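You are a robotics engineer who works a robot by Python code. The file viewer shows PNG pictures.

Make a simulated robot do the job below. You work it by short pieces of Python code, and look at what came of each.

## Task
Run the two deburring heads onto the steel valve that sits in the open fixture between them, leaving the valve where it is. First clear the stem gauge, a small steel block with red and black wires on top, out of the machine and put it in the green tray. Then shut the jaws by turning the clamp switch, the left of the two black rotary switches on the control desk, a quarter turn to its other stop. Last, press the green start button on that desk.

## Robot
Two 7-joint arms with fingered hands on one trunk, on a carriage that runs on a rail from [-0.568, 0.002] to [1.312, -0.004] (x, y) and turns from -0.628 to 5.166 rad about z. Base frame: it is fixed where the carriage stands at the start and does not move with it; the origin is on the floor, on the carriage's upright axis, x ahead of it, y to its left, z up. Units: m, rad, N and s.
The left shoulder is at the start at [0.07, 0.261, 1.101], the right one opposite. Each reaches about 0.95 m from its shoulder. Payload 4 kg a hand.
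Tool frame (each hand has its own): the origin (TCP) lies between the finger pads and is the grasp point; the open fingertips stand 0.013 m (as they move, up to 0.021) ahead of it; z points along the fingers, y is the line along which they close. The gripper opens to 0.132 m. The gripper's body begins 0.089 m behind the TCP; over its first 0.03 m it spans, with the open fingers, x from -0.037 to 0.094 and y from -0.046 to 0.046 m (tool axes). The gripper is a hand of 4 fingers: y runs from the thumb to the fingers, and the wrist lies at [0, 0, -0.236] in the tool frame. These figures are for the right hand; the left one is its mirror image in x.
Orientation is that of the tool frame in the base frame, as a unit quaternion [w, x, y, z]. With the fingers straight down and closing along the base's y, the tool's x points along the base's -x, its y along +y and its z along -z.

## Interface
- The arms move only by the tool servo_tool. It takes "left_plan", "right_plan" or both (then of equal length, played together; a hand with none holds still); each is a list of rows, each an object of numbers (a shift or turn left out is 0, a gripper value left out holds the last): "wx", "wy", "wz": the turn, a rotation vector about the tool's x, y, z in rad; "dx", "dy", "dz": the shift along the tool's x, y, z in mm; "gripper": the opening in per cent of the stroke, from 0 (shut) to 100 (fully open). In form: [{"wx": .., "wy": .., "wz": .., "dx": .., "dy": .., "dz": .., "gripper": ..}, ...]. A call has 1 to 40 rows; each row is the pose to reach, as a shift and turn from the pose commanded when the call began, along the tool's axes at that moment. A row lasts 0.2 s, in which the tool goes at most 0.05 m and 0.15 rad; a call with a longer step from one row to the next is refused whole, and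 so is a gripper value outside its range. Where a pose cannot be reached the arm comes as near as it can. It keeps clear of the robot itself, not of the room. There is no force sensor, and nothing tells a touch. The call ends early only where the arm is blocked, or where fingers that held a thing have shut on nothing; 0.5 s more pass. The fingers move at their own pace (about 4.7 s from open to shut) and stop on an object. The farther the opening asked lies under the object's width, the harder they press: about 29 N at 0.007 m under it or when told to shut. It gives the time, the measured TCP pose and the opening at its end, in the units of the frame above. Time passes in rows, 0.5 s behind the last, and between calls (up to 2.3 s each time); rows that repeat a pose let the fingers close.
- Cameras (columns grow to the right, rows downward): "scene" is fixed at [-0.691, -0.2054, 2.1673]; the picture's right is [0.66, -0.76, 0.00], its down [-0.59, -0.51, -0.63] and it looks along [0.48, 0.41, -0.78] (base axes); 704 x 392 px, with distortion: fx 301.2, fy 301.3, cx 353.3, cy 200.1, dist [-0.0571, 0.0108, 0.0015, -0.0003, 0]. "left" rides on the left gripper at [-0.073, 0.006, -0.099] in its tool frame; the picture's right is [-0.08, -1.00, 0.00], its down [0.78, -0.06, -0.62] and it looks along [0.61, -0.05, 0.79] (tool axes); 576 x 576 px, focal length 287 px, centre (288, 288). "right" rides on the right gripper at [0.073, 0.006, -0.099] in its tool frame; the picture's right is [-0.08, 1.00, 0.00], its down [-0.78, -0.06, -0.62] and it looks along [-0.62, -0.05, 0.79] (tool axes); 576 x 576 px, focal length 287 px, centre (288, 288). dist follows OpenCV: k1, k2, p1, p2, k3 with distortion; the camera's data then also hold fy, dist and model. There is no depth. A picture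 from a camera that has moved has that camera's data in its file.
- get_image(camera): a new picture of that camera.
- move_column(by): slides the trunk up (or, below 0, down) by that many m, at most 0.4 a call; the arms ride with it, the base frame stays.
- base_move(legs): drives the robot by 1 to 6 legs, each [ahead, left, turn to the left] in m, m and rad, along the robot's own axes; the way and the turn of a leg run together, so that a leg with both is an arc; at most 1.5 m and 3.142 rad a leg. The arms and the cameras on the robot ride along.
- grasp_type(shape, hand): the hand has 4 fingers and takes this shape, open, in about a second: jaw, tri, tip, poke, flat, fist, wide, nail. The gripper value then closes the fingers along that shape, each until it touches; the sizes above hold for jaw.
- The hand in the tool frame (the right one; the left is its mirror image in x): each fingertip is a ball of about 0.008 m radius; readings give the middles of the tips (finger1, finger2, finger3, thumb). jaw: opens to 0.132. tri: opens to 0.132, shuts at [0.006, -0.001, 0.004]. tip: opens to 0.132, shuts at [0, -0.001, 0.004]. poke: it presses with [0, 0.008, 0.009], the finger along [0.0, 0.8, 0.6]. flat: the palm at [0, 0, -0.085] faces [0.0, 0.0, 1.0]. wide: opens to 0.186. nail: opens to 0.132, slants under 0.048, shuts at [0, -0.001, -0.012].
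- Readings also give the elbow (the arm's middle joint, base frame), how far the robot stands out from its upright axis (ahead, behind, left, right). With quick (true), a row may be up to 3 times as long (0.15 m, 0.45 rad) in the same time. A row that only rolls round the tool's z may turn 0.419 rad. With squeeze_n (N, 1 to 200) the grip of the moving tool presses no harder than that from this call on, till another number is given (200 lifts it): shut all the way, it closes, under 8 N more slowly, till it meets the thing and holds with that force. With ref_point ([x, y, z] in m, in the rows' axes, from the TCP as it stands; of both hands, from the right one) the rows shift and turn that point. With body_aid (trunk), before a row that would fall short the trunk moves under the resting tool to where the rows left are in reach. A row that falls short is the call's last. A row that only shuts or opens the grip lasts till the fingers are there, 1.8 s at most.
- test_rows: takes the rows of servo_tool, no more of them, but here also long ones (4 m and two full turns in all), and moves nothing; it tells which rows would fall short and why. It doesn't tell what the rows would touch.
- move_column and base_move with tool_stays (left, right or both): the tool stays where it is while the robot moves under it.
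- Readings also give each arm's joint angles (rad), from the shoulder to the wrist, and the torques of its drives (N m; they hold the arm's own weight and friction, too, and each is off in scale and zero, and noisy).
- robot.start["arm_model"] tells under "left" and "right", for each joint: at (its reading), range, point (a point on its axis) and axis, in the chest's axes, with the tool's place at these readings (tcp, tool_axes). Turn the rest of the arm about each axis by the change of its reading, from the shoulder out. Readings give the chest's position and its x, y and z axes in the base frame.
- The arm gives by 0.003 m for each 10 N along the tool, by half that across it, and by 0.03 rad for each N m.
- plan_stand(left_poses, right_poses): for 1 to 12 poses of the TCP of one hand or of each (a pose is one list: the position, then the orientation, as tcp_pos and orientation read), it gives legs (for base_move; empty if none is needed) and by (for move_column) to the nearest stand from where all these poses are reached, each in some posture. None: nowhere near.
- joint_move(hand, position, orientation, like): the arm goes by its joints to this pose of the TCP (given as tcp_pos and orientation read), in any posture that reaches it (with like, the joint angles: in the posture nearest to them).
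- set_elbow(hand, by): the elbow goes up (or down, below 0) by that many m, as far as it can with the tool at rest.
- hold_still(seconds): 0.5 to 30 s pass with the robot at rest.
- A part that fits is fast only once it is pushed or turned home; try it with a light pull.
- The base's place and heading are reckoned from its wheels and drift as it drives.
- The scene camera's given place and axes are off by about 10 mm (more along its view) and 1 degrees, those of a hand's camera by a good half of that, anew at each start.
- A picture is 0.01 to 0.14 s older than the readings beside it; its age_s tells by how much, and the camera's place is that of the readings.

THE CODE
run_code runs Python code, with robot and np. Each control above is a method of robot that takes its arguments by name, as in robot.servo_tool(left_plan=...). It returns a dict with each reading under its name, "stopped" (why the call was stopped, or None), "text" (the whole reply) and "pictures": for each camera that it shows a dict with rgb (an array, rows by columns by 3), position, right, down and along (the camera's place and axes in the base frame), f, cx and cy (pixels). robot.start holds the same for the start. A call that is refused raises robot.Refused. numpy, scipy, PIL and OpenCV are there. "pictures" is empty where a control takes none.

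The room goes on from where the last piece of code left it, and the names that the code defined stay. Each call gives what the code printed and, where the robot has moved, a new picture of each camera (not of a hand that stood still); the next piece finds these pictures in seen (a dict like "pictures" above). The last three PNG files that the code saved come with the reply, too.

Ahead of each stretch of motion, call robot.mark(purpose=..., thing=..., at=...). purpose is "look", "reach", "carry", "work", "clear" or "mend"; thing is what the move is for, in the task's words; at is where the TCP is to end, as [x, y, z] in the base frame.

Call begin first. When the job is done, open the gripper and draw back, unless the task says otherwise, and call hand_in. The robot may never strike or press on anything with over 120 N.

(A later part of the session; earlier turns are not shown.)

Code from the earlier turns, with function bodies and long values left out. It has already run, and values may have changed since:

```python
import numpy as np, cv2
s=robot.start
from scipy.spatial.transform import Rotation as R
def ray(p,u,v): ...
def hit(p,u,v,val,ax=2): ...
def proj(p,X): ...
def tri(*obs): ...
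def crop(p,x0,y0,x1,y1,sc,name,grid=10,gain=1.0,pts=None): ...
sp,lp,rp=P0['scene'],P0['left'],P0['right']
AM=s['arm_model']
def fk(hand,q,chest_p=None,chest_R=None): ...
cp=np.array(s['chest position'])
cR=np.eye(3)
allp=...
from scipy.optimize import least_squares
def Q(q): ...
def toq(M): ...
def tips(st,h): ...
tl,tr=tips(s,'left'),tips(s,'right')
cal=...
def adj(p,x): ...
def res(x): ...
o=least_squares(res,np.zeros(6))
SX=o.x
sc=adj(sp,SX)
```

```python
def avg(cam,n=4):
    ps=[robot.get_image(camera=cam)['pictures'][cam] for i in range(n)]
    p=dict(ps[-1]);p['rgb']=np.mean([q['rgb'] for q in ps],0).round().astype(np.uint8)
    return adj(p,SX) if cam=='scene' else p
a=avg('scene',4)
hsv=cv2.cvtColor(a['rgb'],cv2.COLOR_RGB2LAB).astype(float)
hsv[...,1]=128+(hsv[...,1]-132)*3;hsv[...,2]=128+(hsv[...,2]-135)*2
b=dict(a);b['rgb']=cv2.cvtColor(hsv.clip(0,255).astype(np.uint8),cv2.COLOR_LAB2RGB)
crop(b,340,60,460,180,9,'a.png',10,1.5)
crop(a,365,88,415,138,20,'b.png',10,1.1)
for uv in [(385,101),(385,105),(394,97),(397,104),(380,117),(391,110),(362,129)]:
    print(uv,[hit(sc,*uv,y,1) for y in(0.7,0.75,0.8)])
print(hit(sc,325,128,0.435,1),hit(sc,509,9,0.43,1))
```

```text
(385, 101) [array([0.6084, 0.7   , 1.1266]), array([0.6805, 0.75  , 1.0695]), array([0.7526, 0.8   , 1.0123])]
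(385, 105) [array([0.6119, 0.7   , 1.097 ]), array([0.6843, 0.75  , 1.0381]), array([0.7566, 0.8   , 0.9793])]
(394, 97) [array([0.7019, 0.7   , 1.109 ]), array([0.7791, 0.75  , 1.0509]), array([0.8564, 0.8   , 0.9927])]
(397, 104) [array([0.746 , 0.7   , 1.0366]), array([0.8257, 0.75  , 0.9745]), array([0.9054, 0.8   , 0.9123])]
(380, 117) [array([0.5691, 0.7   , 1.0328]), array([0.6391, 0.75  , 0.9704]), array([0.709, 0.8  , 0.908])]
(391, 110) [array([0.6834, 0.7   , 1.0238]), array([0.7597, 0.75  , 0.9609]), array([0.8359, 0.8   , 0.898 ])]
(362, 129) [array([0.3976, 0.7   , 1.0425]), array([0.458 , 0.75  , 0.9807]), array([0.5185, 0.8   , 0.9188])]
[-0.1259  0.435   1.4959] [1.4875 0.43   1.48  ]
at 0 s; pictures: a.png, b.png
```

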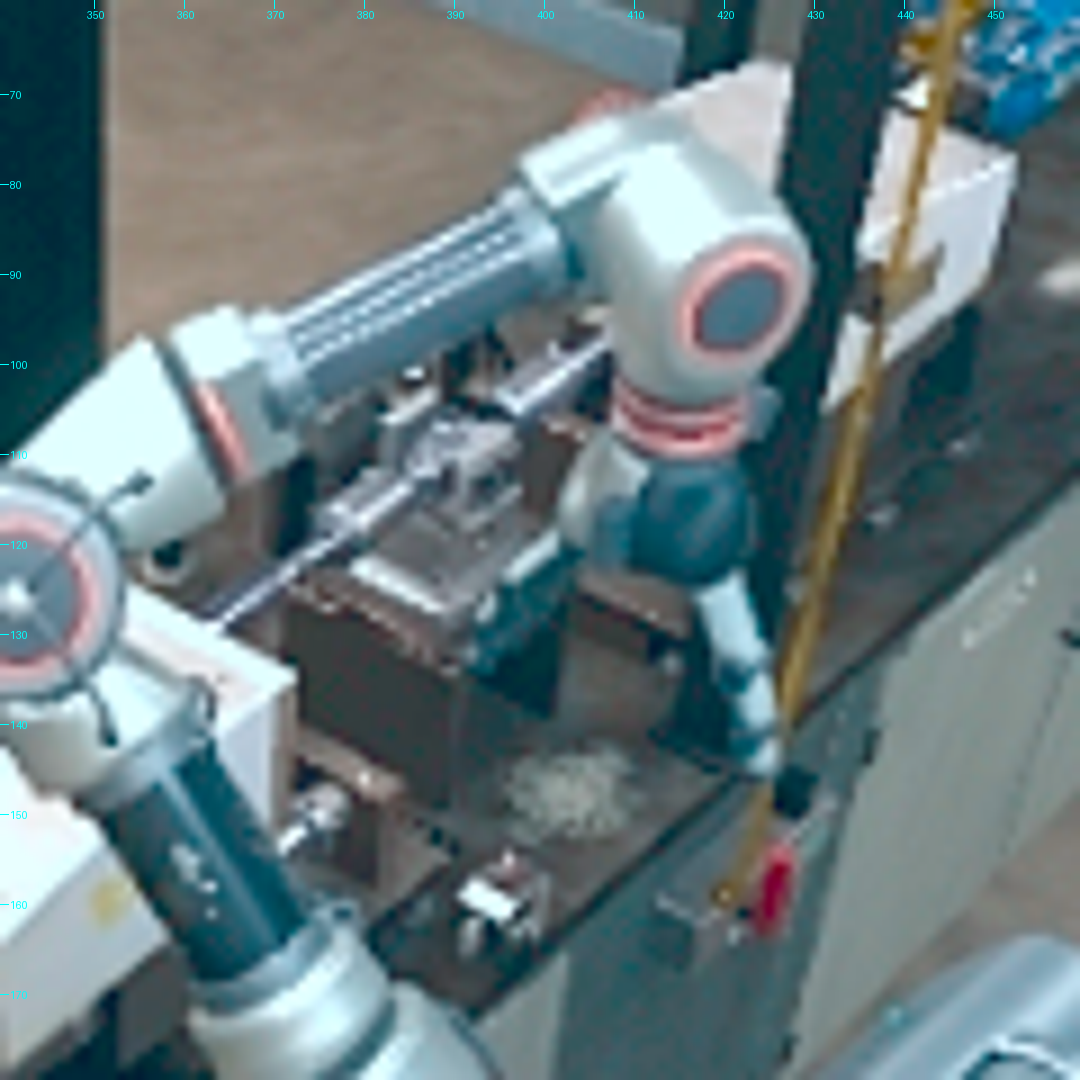

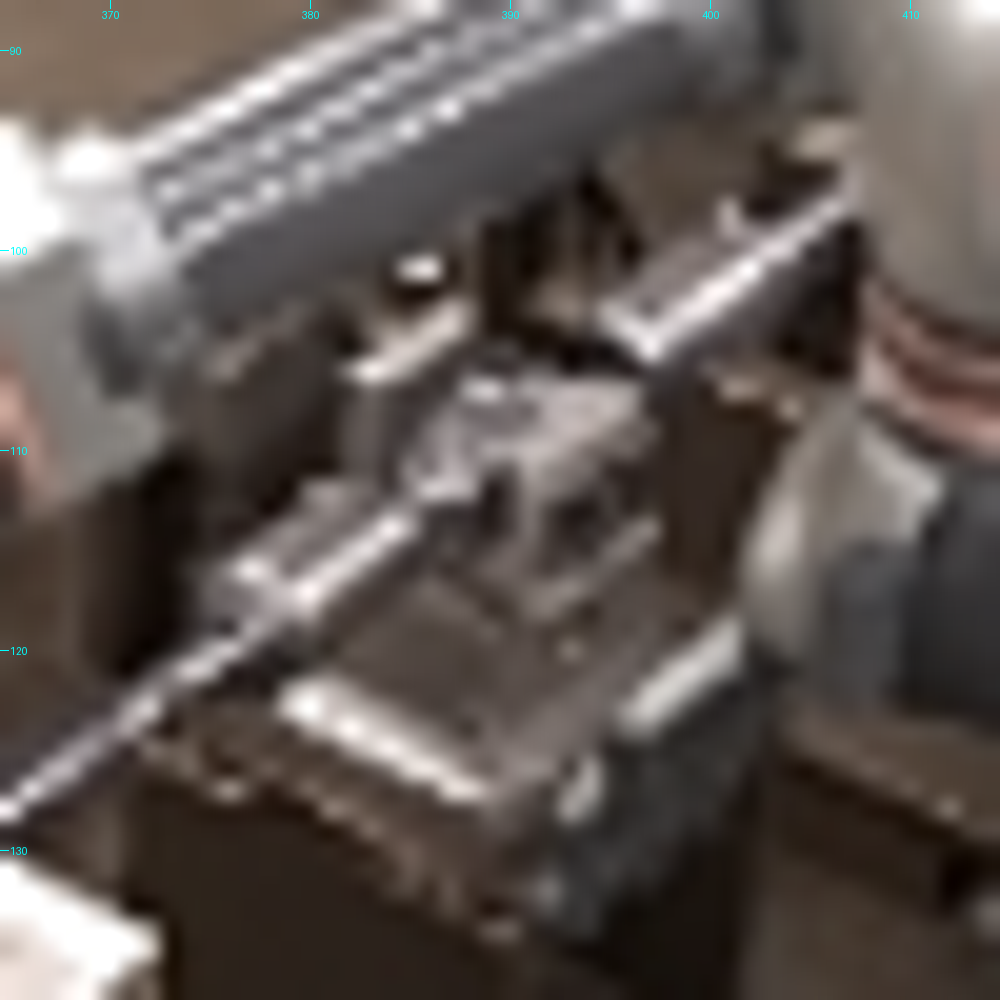

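```python
ar=avg('right',3)
crop(ar,520,10,576,130,8,'a.png',10,1.4)
crop(a,380,145,410,175,30,'b.png',5,1.3)
for uv in [(394,159.5),(396,155),(391.5,164),(398.5,163),(400,157)]:
    print(uv,[hit(sc,*uv,z) for z in(0.79,0.82,0.85)])
for uv in [(557,76),(570,90),(572,62),(568,52)]:
    print(uv,[hit(rp,*uv,z) for z in(0.79,0.82,0.85)])
```

```text
(394, 159.5) [array([0.542, 0.544, 0.79 ]), array([0.5149, 0.5277, 0.82  ]), array([0.4878, 0.5113, 0.85  ])]
(396, 155) [array([0.5851, 0.5595, 0.79  ]), array([0.557 , 0.5428, 0.82  ]), array([0.529 , 0.5261, 0.85  ])]
(391.5, 164) [array([0.498 , 0.5315, 0.79  ]), array([0.4719, 0.5154, 0.82  ]), array([0.4457, 0.4993, 0.85  ])]
(398.5, 163) [array([0.535 , 0.5029, 0.79  ]), array([0.5081, 0.4875, 0.82  ]), array([0.4812, 0.472 , 0.85  ])]
(400, 157) [array([0.5869, 0.5284, 0.79  ]), array([0.5589, 0.5124, 0.82  ]), array([0.5308, 0.4963, 0.85  ])]
(557, 76) [array([0.5298, 0.4953, 0.79  ]), array([0.5272, 0.4729, 0.82  ]), array([0.5245, 0.4505, 0.85  ])]
(570, 90) [array([0.5503, 0.5252, 0.79  ]), array([0.5466, 0.5012, 0.82  ]), array([0.5428, 0.4772, 0.85  ])]
(572, 62) [array([0.5136, 0.5096, 0.79  ]), array([0.5118, 0.4864, 0.82  ]), array([0.5101, 0.4633, 0.85  ])]
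(568, 52) [array([0.5007, 0.4973, 0.79  ]), array([0.4997, 0.4748, 0.82  ]), array([0.4986, 0.4523, 0.85  ])]
at 0 s; pictures: a.png, b.png
```

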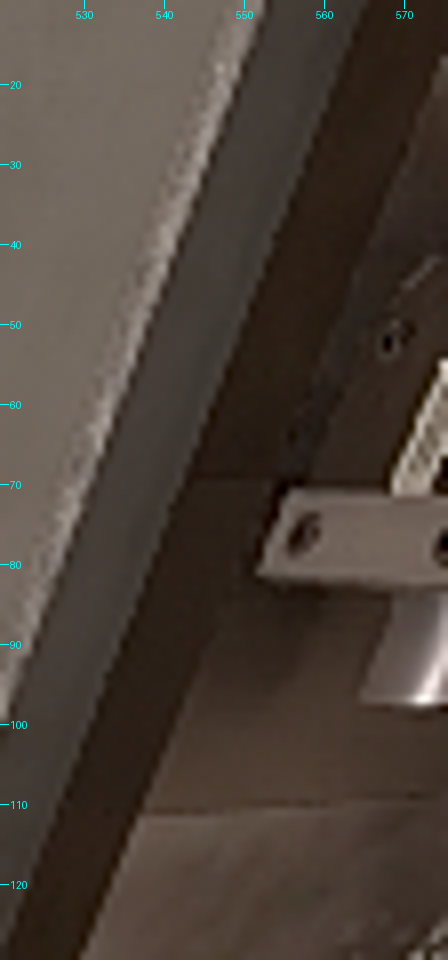

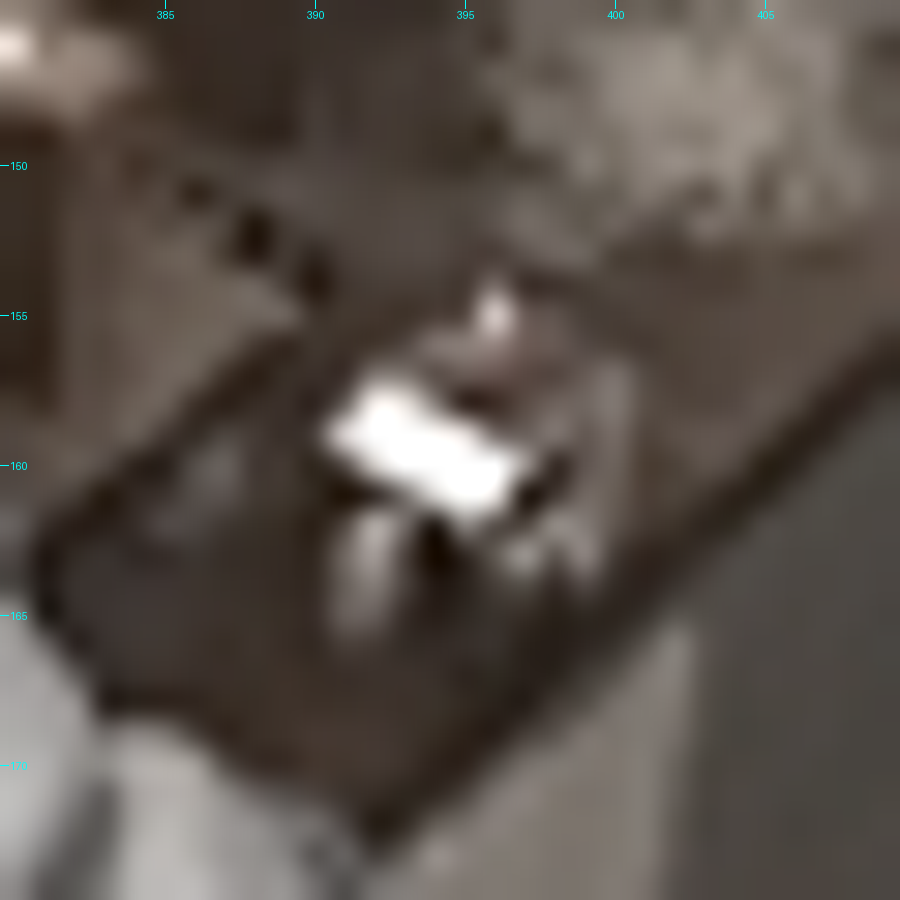

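```python
print('desk bottom',[ (hit(sc,231,294,z),hit(sc,281,254,z)) for z in (0.80,0.82)])
for z in (1.05,1.08,1.11,1.14):
    print(z,'desk top',hit(sc,199,256,z),hit(sc,263.5,206.5,z),hit(sc,239.5,186,z),hit(sc,176.5,230,z))
for z in (1.03,1.06,1.09,1.12):
    print(z,'head',hit(sc,309.5,144,z),hit(sc,339.5,164,z),hit(sc,372,135,z),'| R head',hit(sc,452.5,77,z),hit(sc,425,66.5,z))
print('left cam head edge',[hit(lp,0,172,z) for z in (1.03,1.06,1.09,1.12)])
for x,q in [(1.87,[0,-.7071,.7071,0]),(0.52,[0,-.7071,.7071,0]),(0.52,[0,0,1,0])]:
    print(robot.plan_stand(right_poses=[[x,0.56,0.84]+q])['text'])
print(robot.test_rows(left_plan=[dict(dx=50,dy=-50,dz=300)])['text'])
```

```text
desk bottom [(array([-0.6887,  0.5772,  0.8   ]), array([-0.3943,  0.5618,  0.8   ])), (array([-0.6887,  0.5657,  0.82  ]), array([-0.3988,  0.5506,  0.82  ]))]
1.05 desk top [-0.6852  0.6728  1.05  ] [-0.3424  0.674   1.05  ] [-0.3416  0.8667  1.05  ] [-0.6843  0.8663  1.05  ]
1.08 desk top [-0.6854  0.6491  1.08  ] [-0.3519  0.6503  1.08  ] [-0.3512  0.8378  1.08  ] [-0.6846  0.8374  1.08  ]
1.11 desk top [-0.6857  0.6254  1.11  ] [-0.3614  0.6266  1.11  ] [-0.3607  0.8089  1.11  ] [-0.6849  0.8084  1.11  ]
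1.14 desk top [-0.686   0.6018  1.14  ] [-0.371   0.6029  1.14  ] [-0.3703  0.78    1.14  ] [-0.6852  0.7795  1.14  ]
1.03 head [0.1139 0.8481 1.03  ] [0.108  0.6106 1.03  ] [0.4059 0.6307 1.03  ] | R head [1.299  0.6045 1.03  ] [1.2953 0.8369 1.03  ]
1.06 head [0.0924 0.8202 1.06  ] [0.0867 0.589  1.06  ] [0.3767 0.6086 1.06  ] | R head [1.2461 0.5831 1.06  ] [1.2425 0.8093 1.06  ]
1.09 head [0.071  0.7923 1.09  ] [0.0654 0.5674 1.09  ] [0.3474 0.5864 1.09  ] | R head [1.1932 0.5616 1.09  ] [1.1897 0.7816 1.09  ]
1.12 head [0.0495 0.7643 1.12  ] [0.0441 0.5457 1.12  ] [0.3182 0.5643 1.12  ] | R head [1.1403 0.5402 1.12  ] [1.1369 0.754  1.12  ]
left cam head edge [array([0.2124, 0.6483, 1.03  ]), array([0.2232, 0.6201, 1.06  ]), array([0.2341, 0.5918, 1.09  ]), array([0.2449, 0.5635, 1.12  ])]
legs: [[1.2032, -0.004, 0.0], [0.0, 0.0, 1.571]]
by: 0.0
legs: [[0.0, 0.0, 1.571]]
by: 0.0
legs: [[0.0, 0.0, 1.571]]
by: 0.0
left hand would fall short: row 1 (row 1: joint 4 at its end (1 is at the shoulder); short by 0.066 m and 0.0 rad; the last pose is in reach with the trunk moved by -0.1 m; with body_aid the robot looks for a place from which the rows are in reach)
left fingertips at the last pose, as now bent (base frame): [[0.238, 0.337, 0.975], [0.215, 0.337, 0.975], [0.192, 0.337, 0.975], [0.215, 0.187, 0.976]]
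at 0 s; pictures: scene
```

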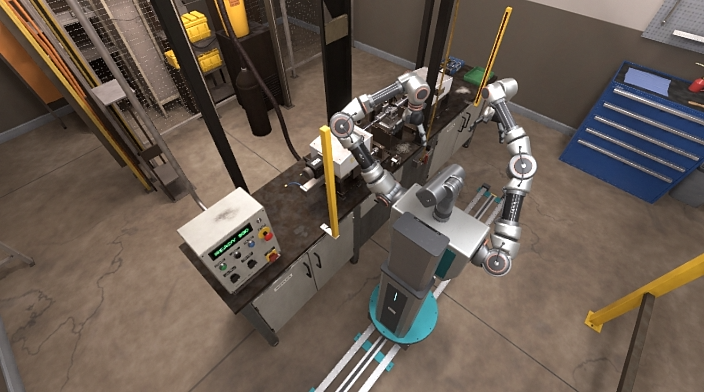

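```python
print('frame post base',hit(rp,497,215,0.785),hit(rp,530,214,0.785))
print('hose',[hit(sc,u,v,0.467,1) for u,v in [(420.5,158),(433,108),(442,75),(455.5,5)]])
print('frame post',[hit(sc,u,v,0.495,1) for u,v in [(430.5,105),(440,60),(451.5,3)]])
print('rack',[hit(lp,u,v,0.0) for u,v in [(345,366),(335,405),(300,405)]])
print('Lpost',[hit(lp,u,v,-0.12,0) for u,v in [(223,290),(235,290),(205,352),(160,515),(186,518)]])
OB=dict(bench=([-0.73,0.47,0],[2.1,1.03,0.785]),Lcur=([-0.155,0.41,0.78],[-0.11,0.455,1.5]),Rcur=([1.44,0.41,0.78],[1.52,0.455,1.5]),
 post=([0.76,0.485,0.78],[0.85,0.565,2.2]),hose=([0.745,0.45,0.65],[0.785,0.48,2.2]),manif=([0.72,0.41,0.58],[0.95,0.5,0.72]),
 Lhead=([0.06,0.565,0.78],[0.36,0.81,1.095]),Rhead=([0.9,0.56,0.78],[1.25,0.81,1.095]),fix=([0.56,0.6,0.78],[0.77,0.95,1.08]),spind=([0.3,0.66,1.0],[1.0,0.74,1.06]),desk=([-0.69,0.57,0.78],[-0.37,0.8,1.15]))
def boxd(P,b):
    lo,hi=np.array(b[0]),np.array(b[1]);return np.linalg.norm(np.maximum(0,np.maximum(lo-P,P-hi)),axis=1)
def spheres(h,q,x0,th,zc):
    cR=R.from_euler('z',th).as_matrix();t,T,p,ax=fk(h,q,np.array([x0,0,zc]),cR)
    S=[(p[1],0.075,'sh'),(p[3],0.082,'el'),(p[5],0.075,'wr')]
    S+=[(p[1]+(p[3]-p[1])*k,0.055,'up') for k in np.linspace(.15,.85,8)]
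    S+=[(p[3]+(p[5]-p[3])*k,0.06,'fore') for k in np.linspace(.15,.85,8)]
    m=1 if h=='right' else -1
    for c,r in [((0,0,-.17),.05),((0,0,-.11),.055),((m*.07,0,-.11),.035),((0,.065,-.05),.03),((0,-.065,-.05),.025),((.02,.07,0),.015),((-.02,.07,0),.015),((0,-.075,0),.015)]:
        S.append((t+T@np.array(c),r,'hand'))
    return S
def clear(h,q,x0,th,zc,skip=()):
    S=spheres(h,q,x0,th,zc);P=np.array([a[0] for a in S]);r=np.array([a[1] for a in S]);best=(9,)
    for n,b in OB.items():
        if n in skip: continue
        d=boxd(P,b)-r;i=d.argmin()
        if d[i]<best[0]:best=(round(float(d[i]),3),n,S[i][2])
    return best
ql,qr=np.array(s['left_joint angles']),np.array(s['right_joint angles'])
for zc in (1.1,1.3,1.4):
  print('zc',zc)
  for x0 in (0,0.1,0.15,0.2,0.25,0.3,0.35):
    print(x0,' '.join('%4d/%4d'%(1000*clear('left',ql,x0,np.radians(t),zc)[0],1000*clear('right',qr,x0,np.radians(t),zc)[0]) for t in range(0,91,10)))
crop(lp,130,340,450,576,3.5,'a.png',20,1.3)
crop(a,130,0,530,130,3.5,'b.png',20,1.6)
```

```text
frame post base [0.7637 0.4909 0.785 ] [0.7666 0.5585 0.785 ]
hose [array([0.7669, 0.467 , 0.6906]), array([0.7845, 0.467 , 1.093 ]), array([0.8047, 0.467 , 1.2985]), array([0.7792, 0.467 , 1.66  ])]
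frame post [array([0.8011, 0.495 , 1.0931]), array([0.7986, 0.495 , 1.3778]), array([0.7923, 0.495 , 1.6592])]
rack [array([-1.4666, -0.2634,  0.    ]), array([-2.0288, -0.2863,  0.    ]), array([-2.0533,  0.0259,  0.    ])]
Lpost [array([-0.12  ,  0.4467,  0.8155]), array([-0.12  ,  0.4172,  0.8126]), array([-0.12  ,  0.4471,  1.0119]), array([-0.12  ,  0.4447,  1.2709]), array([-0.12  ,  0.4118,  1.2733])]
zc 1.1
0   78/ 338    0/ 279  -55/ 241  -60/ 216  -60/ 165  -47/ 146  -46/ 142  -11/ 142   63/  94  140/  14
0.1  171/ 297   87/ 221   -1/ 169  -72/ 155  -60/ 186  -33/ 146  -15/ 142  -18/ 142   -9/ 142   60/  90
0.15  171/ 287  134/ 202   45/ 143  -45/ 113  -82/ 145  -25/ 154    1/ 142   -3/ 142   -7/ 142   41/ 128
0.2  171/ 284  169/ 191   93/ 118    4/  75  -73/  96  -30/ 169   18/ 142   26/ 142   31/ 142   40/ 142
0.25  171/ 285  169/ 190  142/ 105   54/  48  -23/  48  -32/ 119   33/ 149   62/ 142   56/ 142   54/ 142
0.3  141/ 292  154/ 193  176/ 103  104/  30   27/   2  -18/  69   38/ 144   86/ 142   89/ 142   88/ 142
0.35  114/ 306  111/ 207  157/ 109  154/  26   77/ -32   21/  19   42/  96  110/ 145  128/ 142  130/ 142
zc 1.3
0   94/ 338   22/ 279  -50/ 241  -33/ 246   36/ 294  -15/ 333   19/ 252   57/ 171   93/ 100  150/  44
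0.1  184/ 297  102/ 221   27/ 169  -30/ 155  -20/ 195   49/ 269   -8/ 335   -1/ 262   58/ 175   95/  90
0.15  231/ 287  146/ 202   65/ 143    0/ 113  -19/ 145   28/ 219   36/ 288   -3/ 304   52/ 219   82/ 128
0.2  216/ 284  193/ 191  108/ 118   31/  75   -8/  96    8/ 169   75/ 241   33/ 260   48/ 265   82/ 170
0.25  176/ 285  200/ 190  154/ 105   73/  48   12/  48    7/ 119   60/ 192   75/ 219   56/ 241   91/ 215
0.3  141/ 292  154/ 193  201/ 103  118/  30   49/   2   15/  69   58/ 144  122/ 181   89/ 197  113/ 235
0.35  114/ 306  111/ 207  157/ 109  165/  26   93/ -32   45/  19   62/  96  129/ 145  131/ 155  132/ 189
zc 1.4
0  115/ 338   50/ 279    1/ 241    7/ 246   45/ 294   64/ 337   71/ 256   98/ 178  123/ 111  170/  79
0.1  212/ 297  144/ 221   78/ 169   28/ 155   31/ 195   69/ 269   64/ 335   65/ 267  110/ 182  150/ 102
0.15  259/ 287  192/ 202  124/ 143   65/ 113   41/ 145   68/ 219   79/ 288   65/ 304   89/ 225  152/ 137
0.2  216/ 284  234/ 191  164/ 118  106/  75   64/  96   71/ 169  113/ 241   78/ 260   86/ 270  136/ 179
0.25  176/ 285  200/ 190  201/ 105  138/  48   98/  48   87/ 119  119/ 192  111/ 219   91/ 241  133/ 224
0.3  141/ 292  154/ 193  206/ 103  172/  30  122/   2  103/  69  128/ 144  148/ 181  116/ 197  136/ 235
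0.35  114/ 306  111/ 207  157/ 109  211/  26  153/ -32  120/  19  131/  96  181/ 145  152/ 155  152/ 189
at 0 s; pictures: a.png, b.png
```

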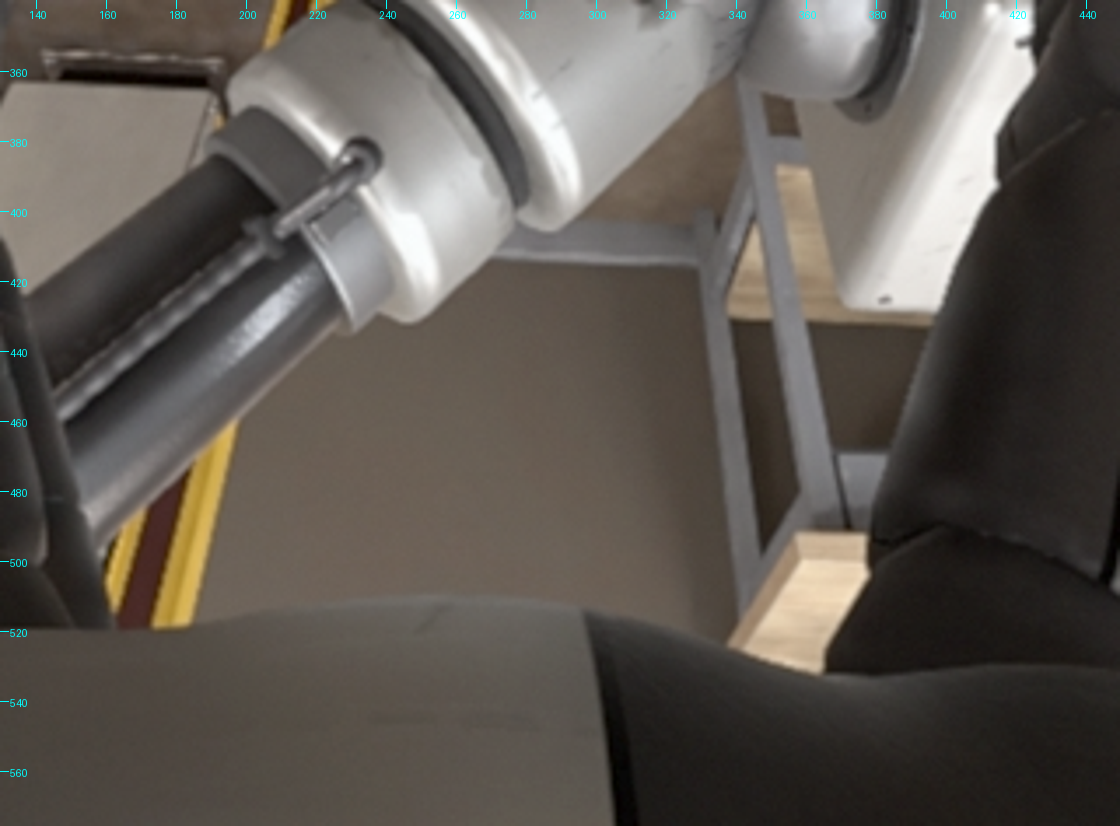

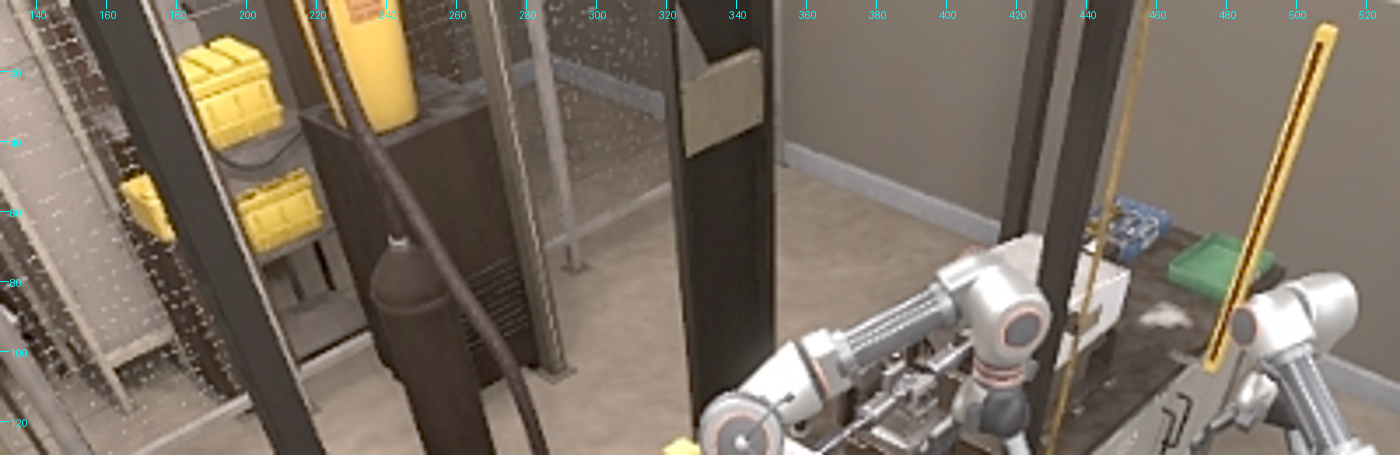

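```python
def show(r):
    global cur
    cur=r
    for k in ['stopped','time','right_tcp_pos','right_orientation','right_width','right_joint angles','right_joint torques','right_elbow','left_tcp_pos','left_elbow','robot x, y, heading','chest position']:
        print(k,r.get(k))
robot.mark(purpose='reach',thing='stem gauge',at=[0.47,0.5,1.25])
r=robot.move_column(by=0.3,tool_stays='right');show(r)
qr=np.array(r['right_joint angles']);ql=np.array(r['left_joint angles']);zc=r['chest position'][2]
for x0 in (0.18,0.2,0.22):
    print(x0,' '.join('%4d/%4d'%(1000*clear('left',ql,x0,np.radians(t),zc)[0],1000*clear('right',qr,x0,np.radians(t),zc)[0]) for t in range(0,91,10)))
```

```text
stopped None
time 5.0
right_tcp_pos [0.5545, 0.0703, 1.2527]
right_orientation [0.001, 0.0, 1.0, 0.0]
right_width 0.1319
right_joint angles [1.937, 0.035, -1.759, 1.55, 1.944, -1.414, -0.12]
right_joint torques [25.0, 3.41, 12.97, -5.18, -0.8, -0.03, 0.09]
right_elbow [0.4219, -0.2438, 1.5274]
left_tcp_pos [0.2653, 0.3118, 1.5802]
left_elbow [0.0394, 0.5167, 1.6745]
robot x, y, heading [-0.002, 0.003, 0.002]
chest position [-0.0001, 0.0002, 1.4004]
0.18  233/ 284  218/ 194  151/ 127   89/  90   53/ 116   69/ 164   99/ 143   70/ 143   87/ 143  142/ 143
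0.2  216/ 284  234/ 191  164/ 117  106/  76   64/  97   71/ 148  113/ 143   79/ 139   87/ 143  137/ 143
0.22  200/ 284  229/ 190  178/ 111  121/  63   77/  77   75/ 130  117/ 144   90/ 124   87/ 143  134/ 143
at 5 s; pictures: scene, left
```

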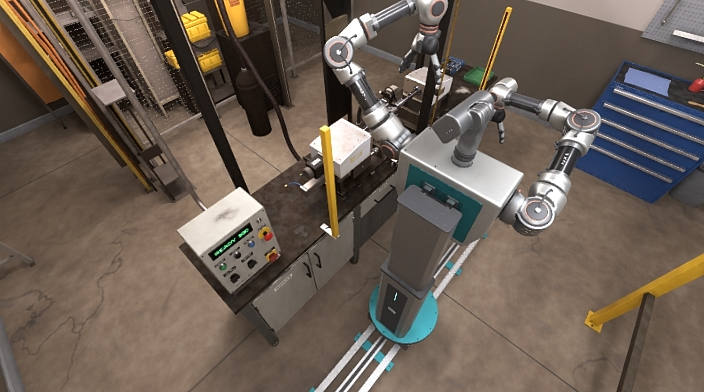

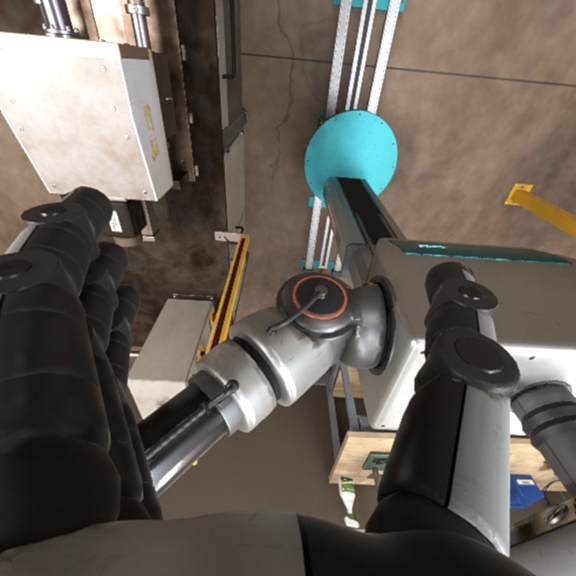

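```python
l1=seen['left']
top=hit(l1,195,465,-0.14,0);print('post top',top)
print('head corner',tri((l1,158,200),(sc,339.5,164)), 'bracket',tri((l1,220,236),(lp,196,291)))
if top[2]<1.53:
    r=robot.base_move(legs=[[0.21,0,0],[0,0,0.96]]);show(r)
```

```text
post top [-0.14    0.4204  1.5056]
head corner (array([0.0815, 0.5842, 1.0674]), [0.0005, 0.0005]) bracket (array([-0.1391,  0.5167,  0.8038]), [0.0022, 0.0022])
stopped None
time 9.2
right_tcp_pos [0.4634, 0.4962, 1.2536]
right_orientation [0.0, -0.467, 0.884, 0.0]
right_width 0.1319
right_joint angles [1.937, 0.035, -1.759, 1.55, 1.946, -1.415, -0.122]
right_joint torques [23.75, 3.13, 12.57, -5.2, -0.86, 0.22, 0.13]
right_elbow [0.6465, 0.2084, 1.5299]
left_tcp_pos [0.0992, 0.3938, 1.5802]
left_elbow [-0.196, 0.322, 1.6741]
robot x, y, heading [0.209, 0.0049, 0.969]
chest position [0.2085, -0.0001, 1.402]
at 9 s; pictures: scene, right, left
```

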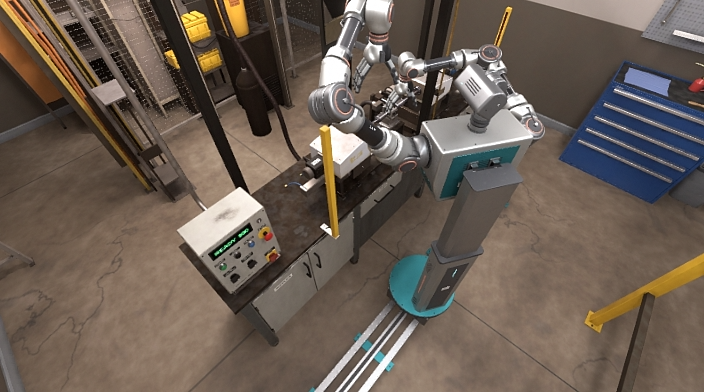

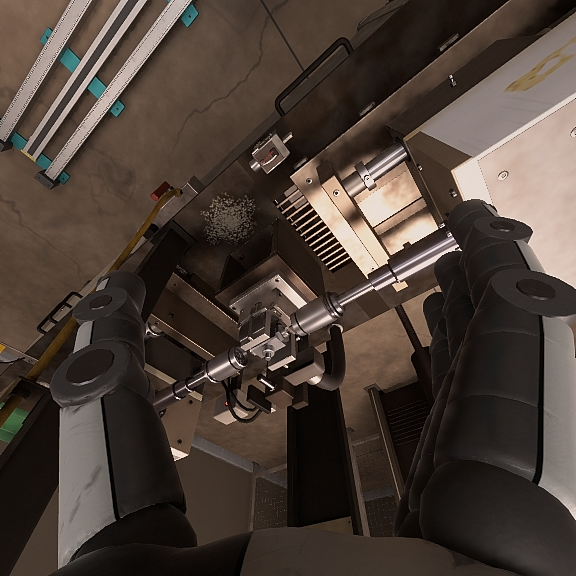

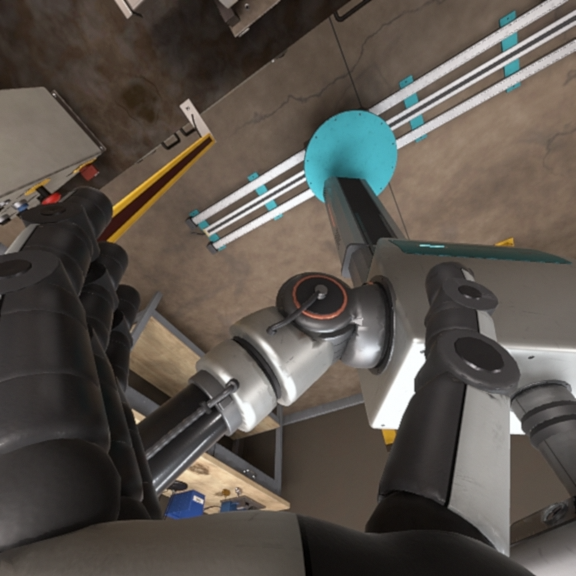

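```python
r2=avg('right',3);l2=seen['left']
crop(r2,235,115,305,185,14,'a.png',5,1.3)
crop(r2,180,250,370,440,5.5,'b.png',10,1.3)
```

```text
at 9 s; pictures: a.png, b.png
```

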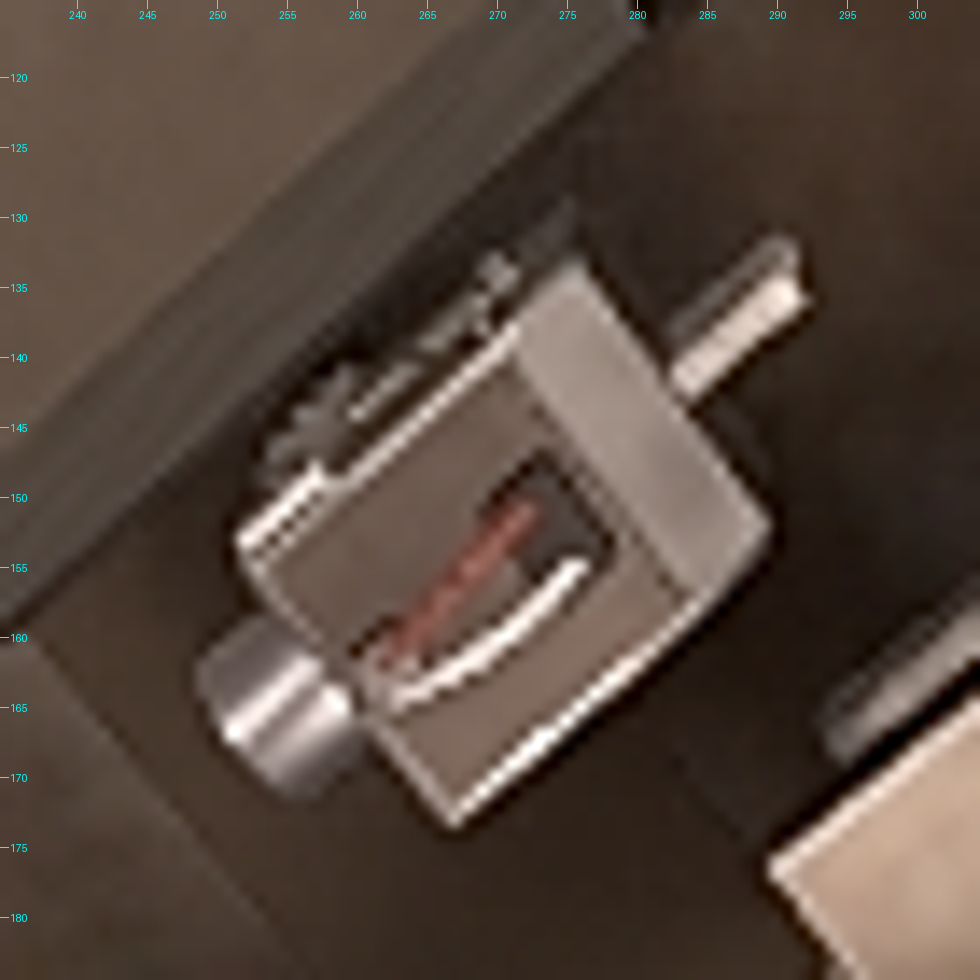

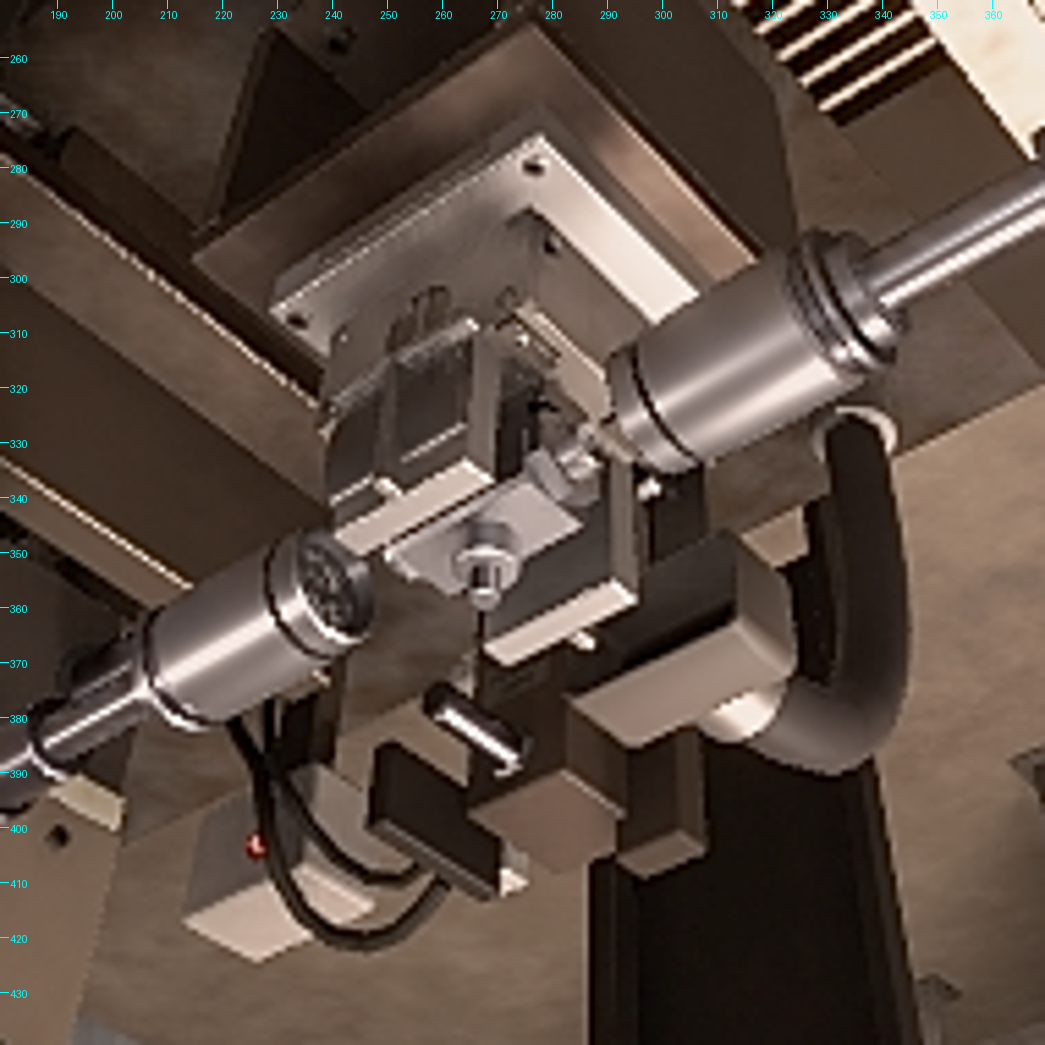

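```python
print('plate',tri((r2,280,145.5),(sc,393.7,159.5)))
print('pin end',tri((r2,291,134),(sc,391.3,165)))
print('cyl end',tri((r2,251.5,167),(rp,572,97)))
print('screw',tri((r2,258.5,142),(rp,557.5,76)))
print('chips',tri((r2,228,219),(rp,558,165),(sc,403,147.5)))
print('brass',tri((r2,178,192),(rp,459,198),(sc,420,159)))
for z in (0.84,0.85,0.86):
    c=np.array([hit(r2,u,v,z) for u,v in [(251.3,153),(275.5,133),(289.5,152),(266.8,173.5)]]);print(z,c,c.mean(0),np.linalg.norm(c-np.roll(c,1,0),axis=1))
for n,u,v,z in [('cyl',251.5,167,.82),('pin',291,134,.82),('slide corner',289.5,176.5,.81),('slide corner',289.5,176.5,.83),('edge',238,158,.79),('edge',280,117,.79),('bellows',275,203,.82),('block',322,184,.88),('fixplate',276,254,.95),('fixbase',277,218,.79),('headc',477,160,1.07)]:
    print(n,hit(r2,u,v,z))
crop(r2,170,60,430,290,4,'a.png',10,1.5)
crop(l2,0,60,240,260,4,'b.png',10,1.3)
```

```text
plate (array([0.489 , 0.5134, 0.8477]), [0.0006, 0.0006])
pin end (array([0.469 , 0.5151, 0.8138]), [0.0008, 0.0008])
cyl end (array([0.5564, 0.5128, 0.8151]), [0.0003, 0.0003])
screw (array([0.5266, 0.4933, 0.7924]), [0.0031, 0.0031])
chips (array([0.6678, 0.5605, 0.7968]), [0.0015, 0.0025, 0.0027])
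brass (array([0.7652, 0.4648, 0.6802]), [0.001, 0.0028, 0.0036])
0.84 [[0.5346 0.493  0.84  ]
 [0.4843 0.4956 0.84  ]
 [0.4844 0.5314 0.84  ]
 [0.5363 0.5337 0.84  ]] [0.5099 0.5134 0.84  ] [0.0407 0.0504 0.0358 0.052 ]
0.85 [[0.5323 0.492  0.85  ]
 [0.483  0.4945 0.85  ]
 [0.4831 0.5296 0.85  ]
 [0.534  0.5319 0.85  ]] [0.5081 0.512  0.85  ] [0.0399 0.0494 0.0351 0.051 ]
0.86 [[0.5299 0.4909 0.86  ]
 [0.4816 0.4934 0.86  ]
 [0.4817 0.5278 0.86  ]
 [0.5316 0.53   0.86  ]] [0.5062 0.5105 0.86  ] [0.0391 0.0484 0.0344 0.0499]
cyl [0.5548 0.5121 0.82  ]
pin [0.468 0.515 0.82 ]
slide corner [0.5145 0.5694 0.81  ]
slide corner [0.5108 0.5646 0.83  ]
edge [0.5712 0.4892 0.79  ]
edge [0.4695 0.4874 0.79  ]
bellows [0.565  0.5881 0.82  ]
block [0.4679 0.595  0.88  ]
fixplate [0.5823 0.6179 0.95  ]
fixbase [0.5911 0.6237 0.79  ]
headc [0.3224 0.604  1.07  ]
at 9 s; pictures: a.png, b.png
```

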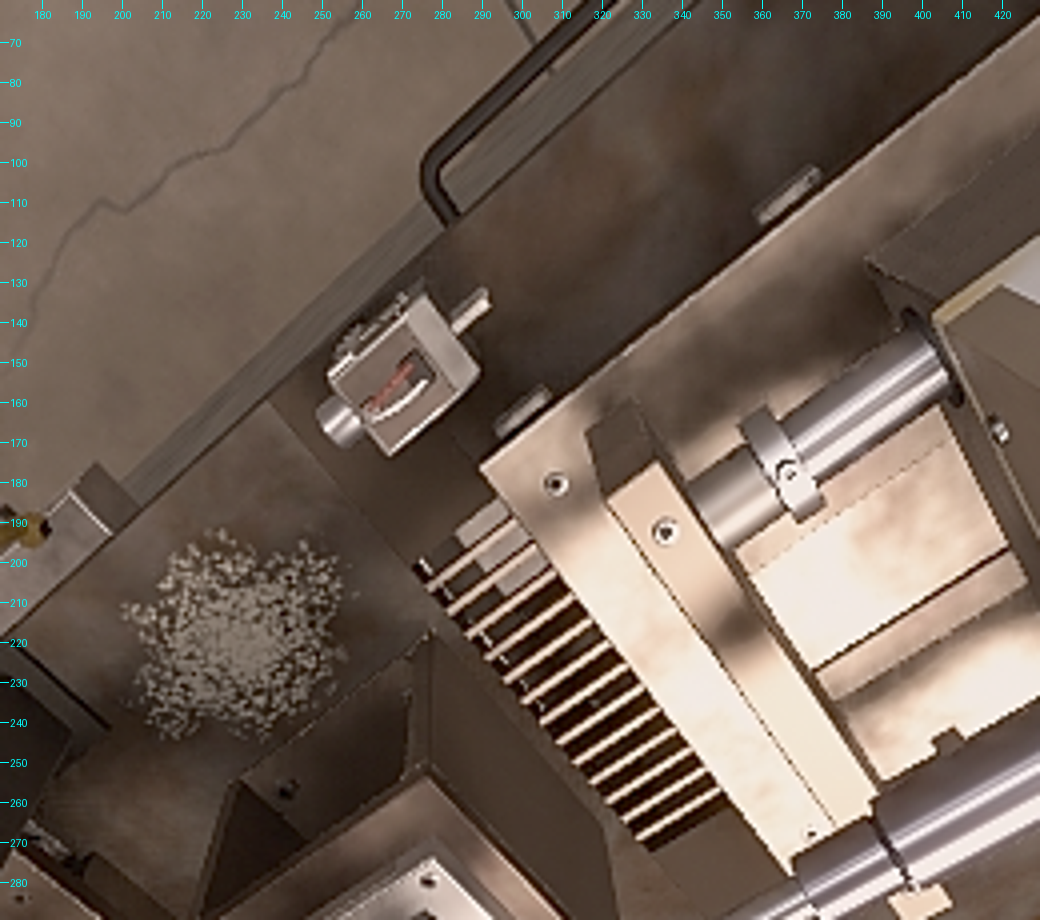

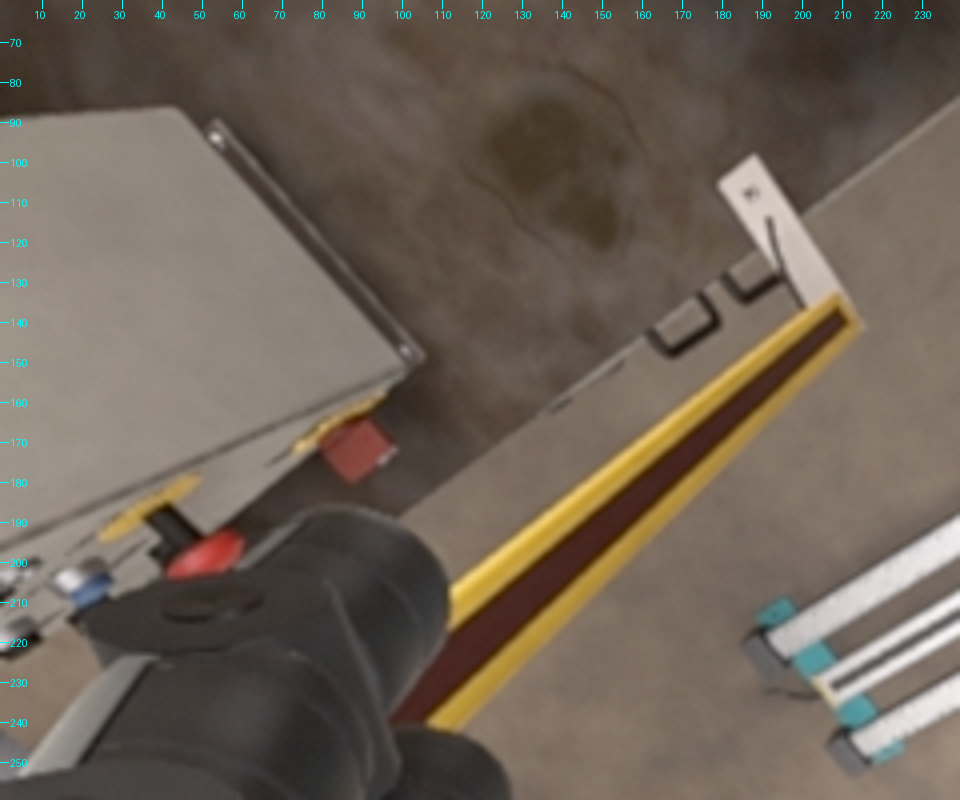

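```python
from scipy.spatial.transform import Slerp
from scipy.interpolate import PchipInterpolator
def pose(st=None,h='right'):
    st=st or cur; return np.array(st[h+'_tcp_pos']),Q(st[h+'_orientation'])
DOWN=np.diag([-1.,1,-1])
def Rz(d): return R.from_euler('z',d,degrees=True).as_matrix()
def Rx(d): return R.from_euler('x',d,degrees=True).as_matrix()
def Ry(d): return R.from_euler('y',d,degrees=True).as_matrix()
def mkrow(p0,M0,p,M,g=None):
    d=M0.T@(p-p0)*1000;w=R.from_matrix(M0.T@M).as_rotvec()
    row=dict(dx=float(d[0]),dy=float(d[1]),dz=float(d[2]),wx=float(w[0]),wy=float(w[1]),wz=float(w[2]))
    if g is not None: row['gripper']=float(g)
    return row
def path(wps,step=0.04,astep=0.12,start=None):
    p0,M0=start or pose()
    P=[p0]+[np.array(w[0],float) for w in wps];Ms=[M0]+[w[1] for w in wps]
    L=[0]
    for i in range(1,len(P)):
        L.append(L[-1]+max(np.linalg.norm(P[i]-P[i-1])/step,R.from_matrix(Ms[i-1].T@Ms[i]).magnitude()/astep,1e-3))
    f=PchipInterpolator(L,np.array(P)) if len(P)>2 else (lambda t:P[0]+(P[1]-P[0])*t/L[-1])
    sl=Slerp(L,R.from_matrix(np.array(Ms)))
    n=max(1,int(np.ceil(L[-1])))
    while True:
        v=np.array([min(1,(i+1)/2.5,(n-i)/3) for i in range(n)]);t=np.minimum(np.cumsum(v)/v.sum()*L[-1],L[-1])
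        out=[(np.array(f(x)),sl(x).as_matrix()) for x in t]
        pr=[(p0,M0)]+out
        if all(np.linalg.norm(b[0]-a[0])<=step*1.1 and R.from_matrix(a[1].T@b[1]).magnitude()<=astep*1.1 for a,b in zip(pr,pr[1:])): return out
        n+=1
def rows(ps,g=None,start=None):
    p0,M0=start or pose(); return [mkrow(p0,M0,p,M,g) for p,M in ps]
G=np.array([0.511,0.5125,0.818]);MG=Rz(-2)@DOWN
rw=rows(path([(G+[0,0,0.09],MG),(G,MG)]));print(len(rw))
print(robot.test_rows(right_plan=rw)['text'])
def ik(h,p,M,q0,x0,th,zc,elbow=None,w=0.002):
    cR=R.from_euler('z',th).as_matrix();cp=np.array([x0,0,zc]);rg=np.array(AM[h]['range']);q0=np.clip(q0,rg[:,0]+1e-3,rg[:,1]-1e-3)
    def f(q):
        t,T,pts,ax=fk(h,q,cp,cR)
        e=[t-p,0.3*R.from_matrix(T@M.T).as_rotvec(),w*(q-q0)]
        if elbow is not None:e.append(0.02*(pts[3]-elbow))
        return np.concatenate(e)
    o=least_squares(f,q0,bounds=(rg[:,0],rg[:,1]));return o.x,float(np.linalg.norm(o.fun[:6])),fk(h,o.x,cp,cR)[2][3]
for th in (0.969,1.1,1.22,1.571):
    q,e,el=ik('right',G,MG,np.array(cur['right_joint angles']),0.209,th,1.402);print(th,q,e,el,clear('right',q,0.209,th,1.402,skip=('bench','fix')))
```

```text
12
every row is in reach
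right fingertips at the last pose, as now bent (base frame): [[0.489, 0.588, 0.813], [0.512, 0.587, 0.813], [0.535, 0.586, 0.813], [0.507, 0.438, 0.814]]
0.969 [ 1.1742 -0.1895 -2.1483  0.849   1.5803 -0.9485  0.5844] 2.837398296614985e-05 [0.5694 0.2333 1.2468] (0.06, 'Lhead', 'hand')
1.1 [ 1.2212  0.0369 -2.1327  1.1206  1.4627 -0.9156  0.7866] 3.792833464842229e-05 [0.6185 0.2572 1.2585] (0.06, 'Lhead', 'hand')
1.22 [ 1.2159  0.235  -2.0857  1.3011  1.3384 -0.9236  0.9213] 4.821191539087546e-05 [0.6517 0.275  1.2595] (0.06, 'Lhead', 'hand')
1.571 [ 1.1033  0.7675 -1.9586  1.6756  1.0697 -0.9399  1.1794] 6.578351455174711e-05 [0.7077 0.3221 1.2615] (0.051, 'hose', 'el')
at 9 s; pictures: scene
```

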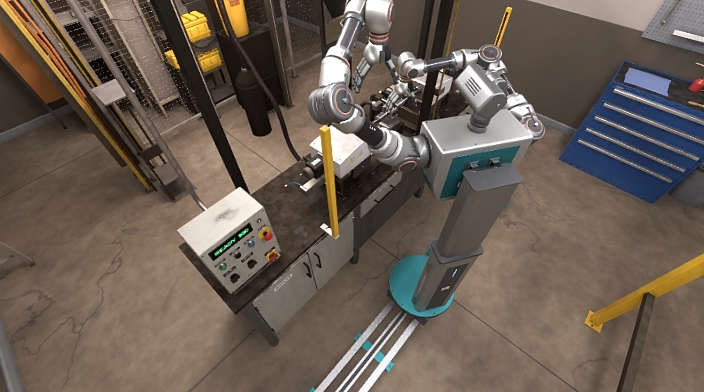

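```python
robot.mark(purpose='reach',thing='stem gauge',at=G.tolist())
r=robot.servo_tool(right_plan=rows(path([(G+[-0.005,-0.003,0.2],Rz(8)@DOWN),(G+[0,0,0.075],MG)]),g=55));show(r)
print(r['right_fingertips'])
r3=avg('right',2)
box=[G*[1,1,0]+Rz(-2)@np.array([a,b,0])+[0,0,z] for a in(-.026,.026) for b in(-.02,.02) for z in(.79,.84)]
crop(r3,170,100,390,320,5,'a.png',10,1.3,box)
```

```text
stopped None
time 11.9
right_tcp_pos [0.5084, 0.5135, 0.8937]
right_orientation [0.002, 0.018, 1.0, 0.0]
right_width 0.0722
right_joint angles [1.381, -0.112, -2.173, 1.147, 1.63, -0.969, 0.735]
right_joint torques [25.87, -2.97, 9.39, -2.28, -0.89, 0.2, 0.21]
right_elbow [0.6087, 0.2449, 1.3148]
left_tcp_pos [0.0995, 0.3939, 1.5794]
left_elbow [-0.1973, 0.321, 1.6731]
robot x, y, heading [0.209, 0.0049, 0.971]
chest position [0.2071, -0.0007, 1.4041]
[[0.0231, 0.0439, 0.0048], [0.0003, 0.0439, 0.0048], [-0.023, 0.0435, 0.0055], [-0.0001, -0.0461, 0.0042]]
at 12 s; pictures: scene, right, a.png
```

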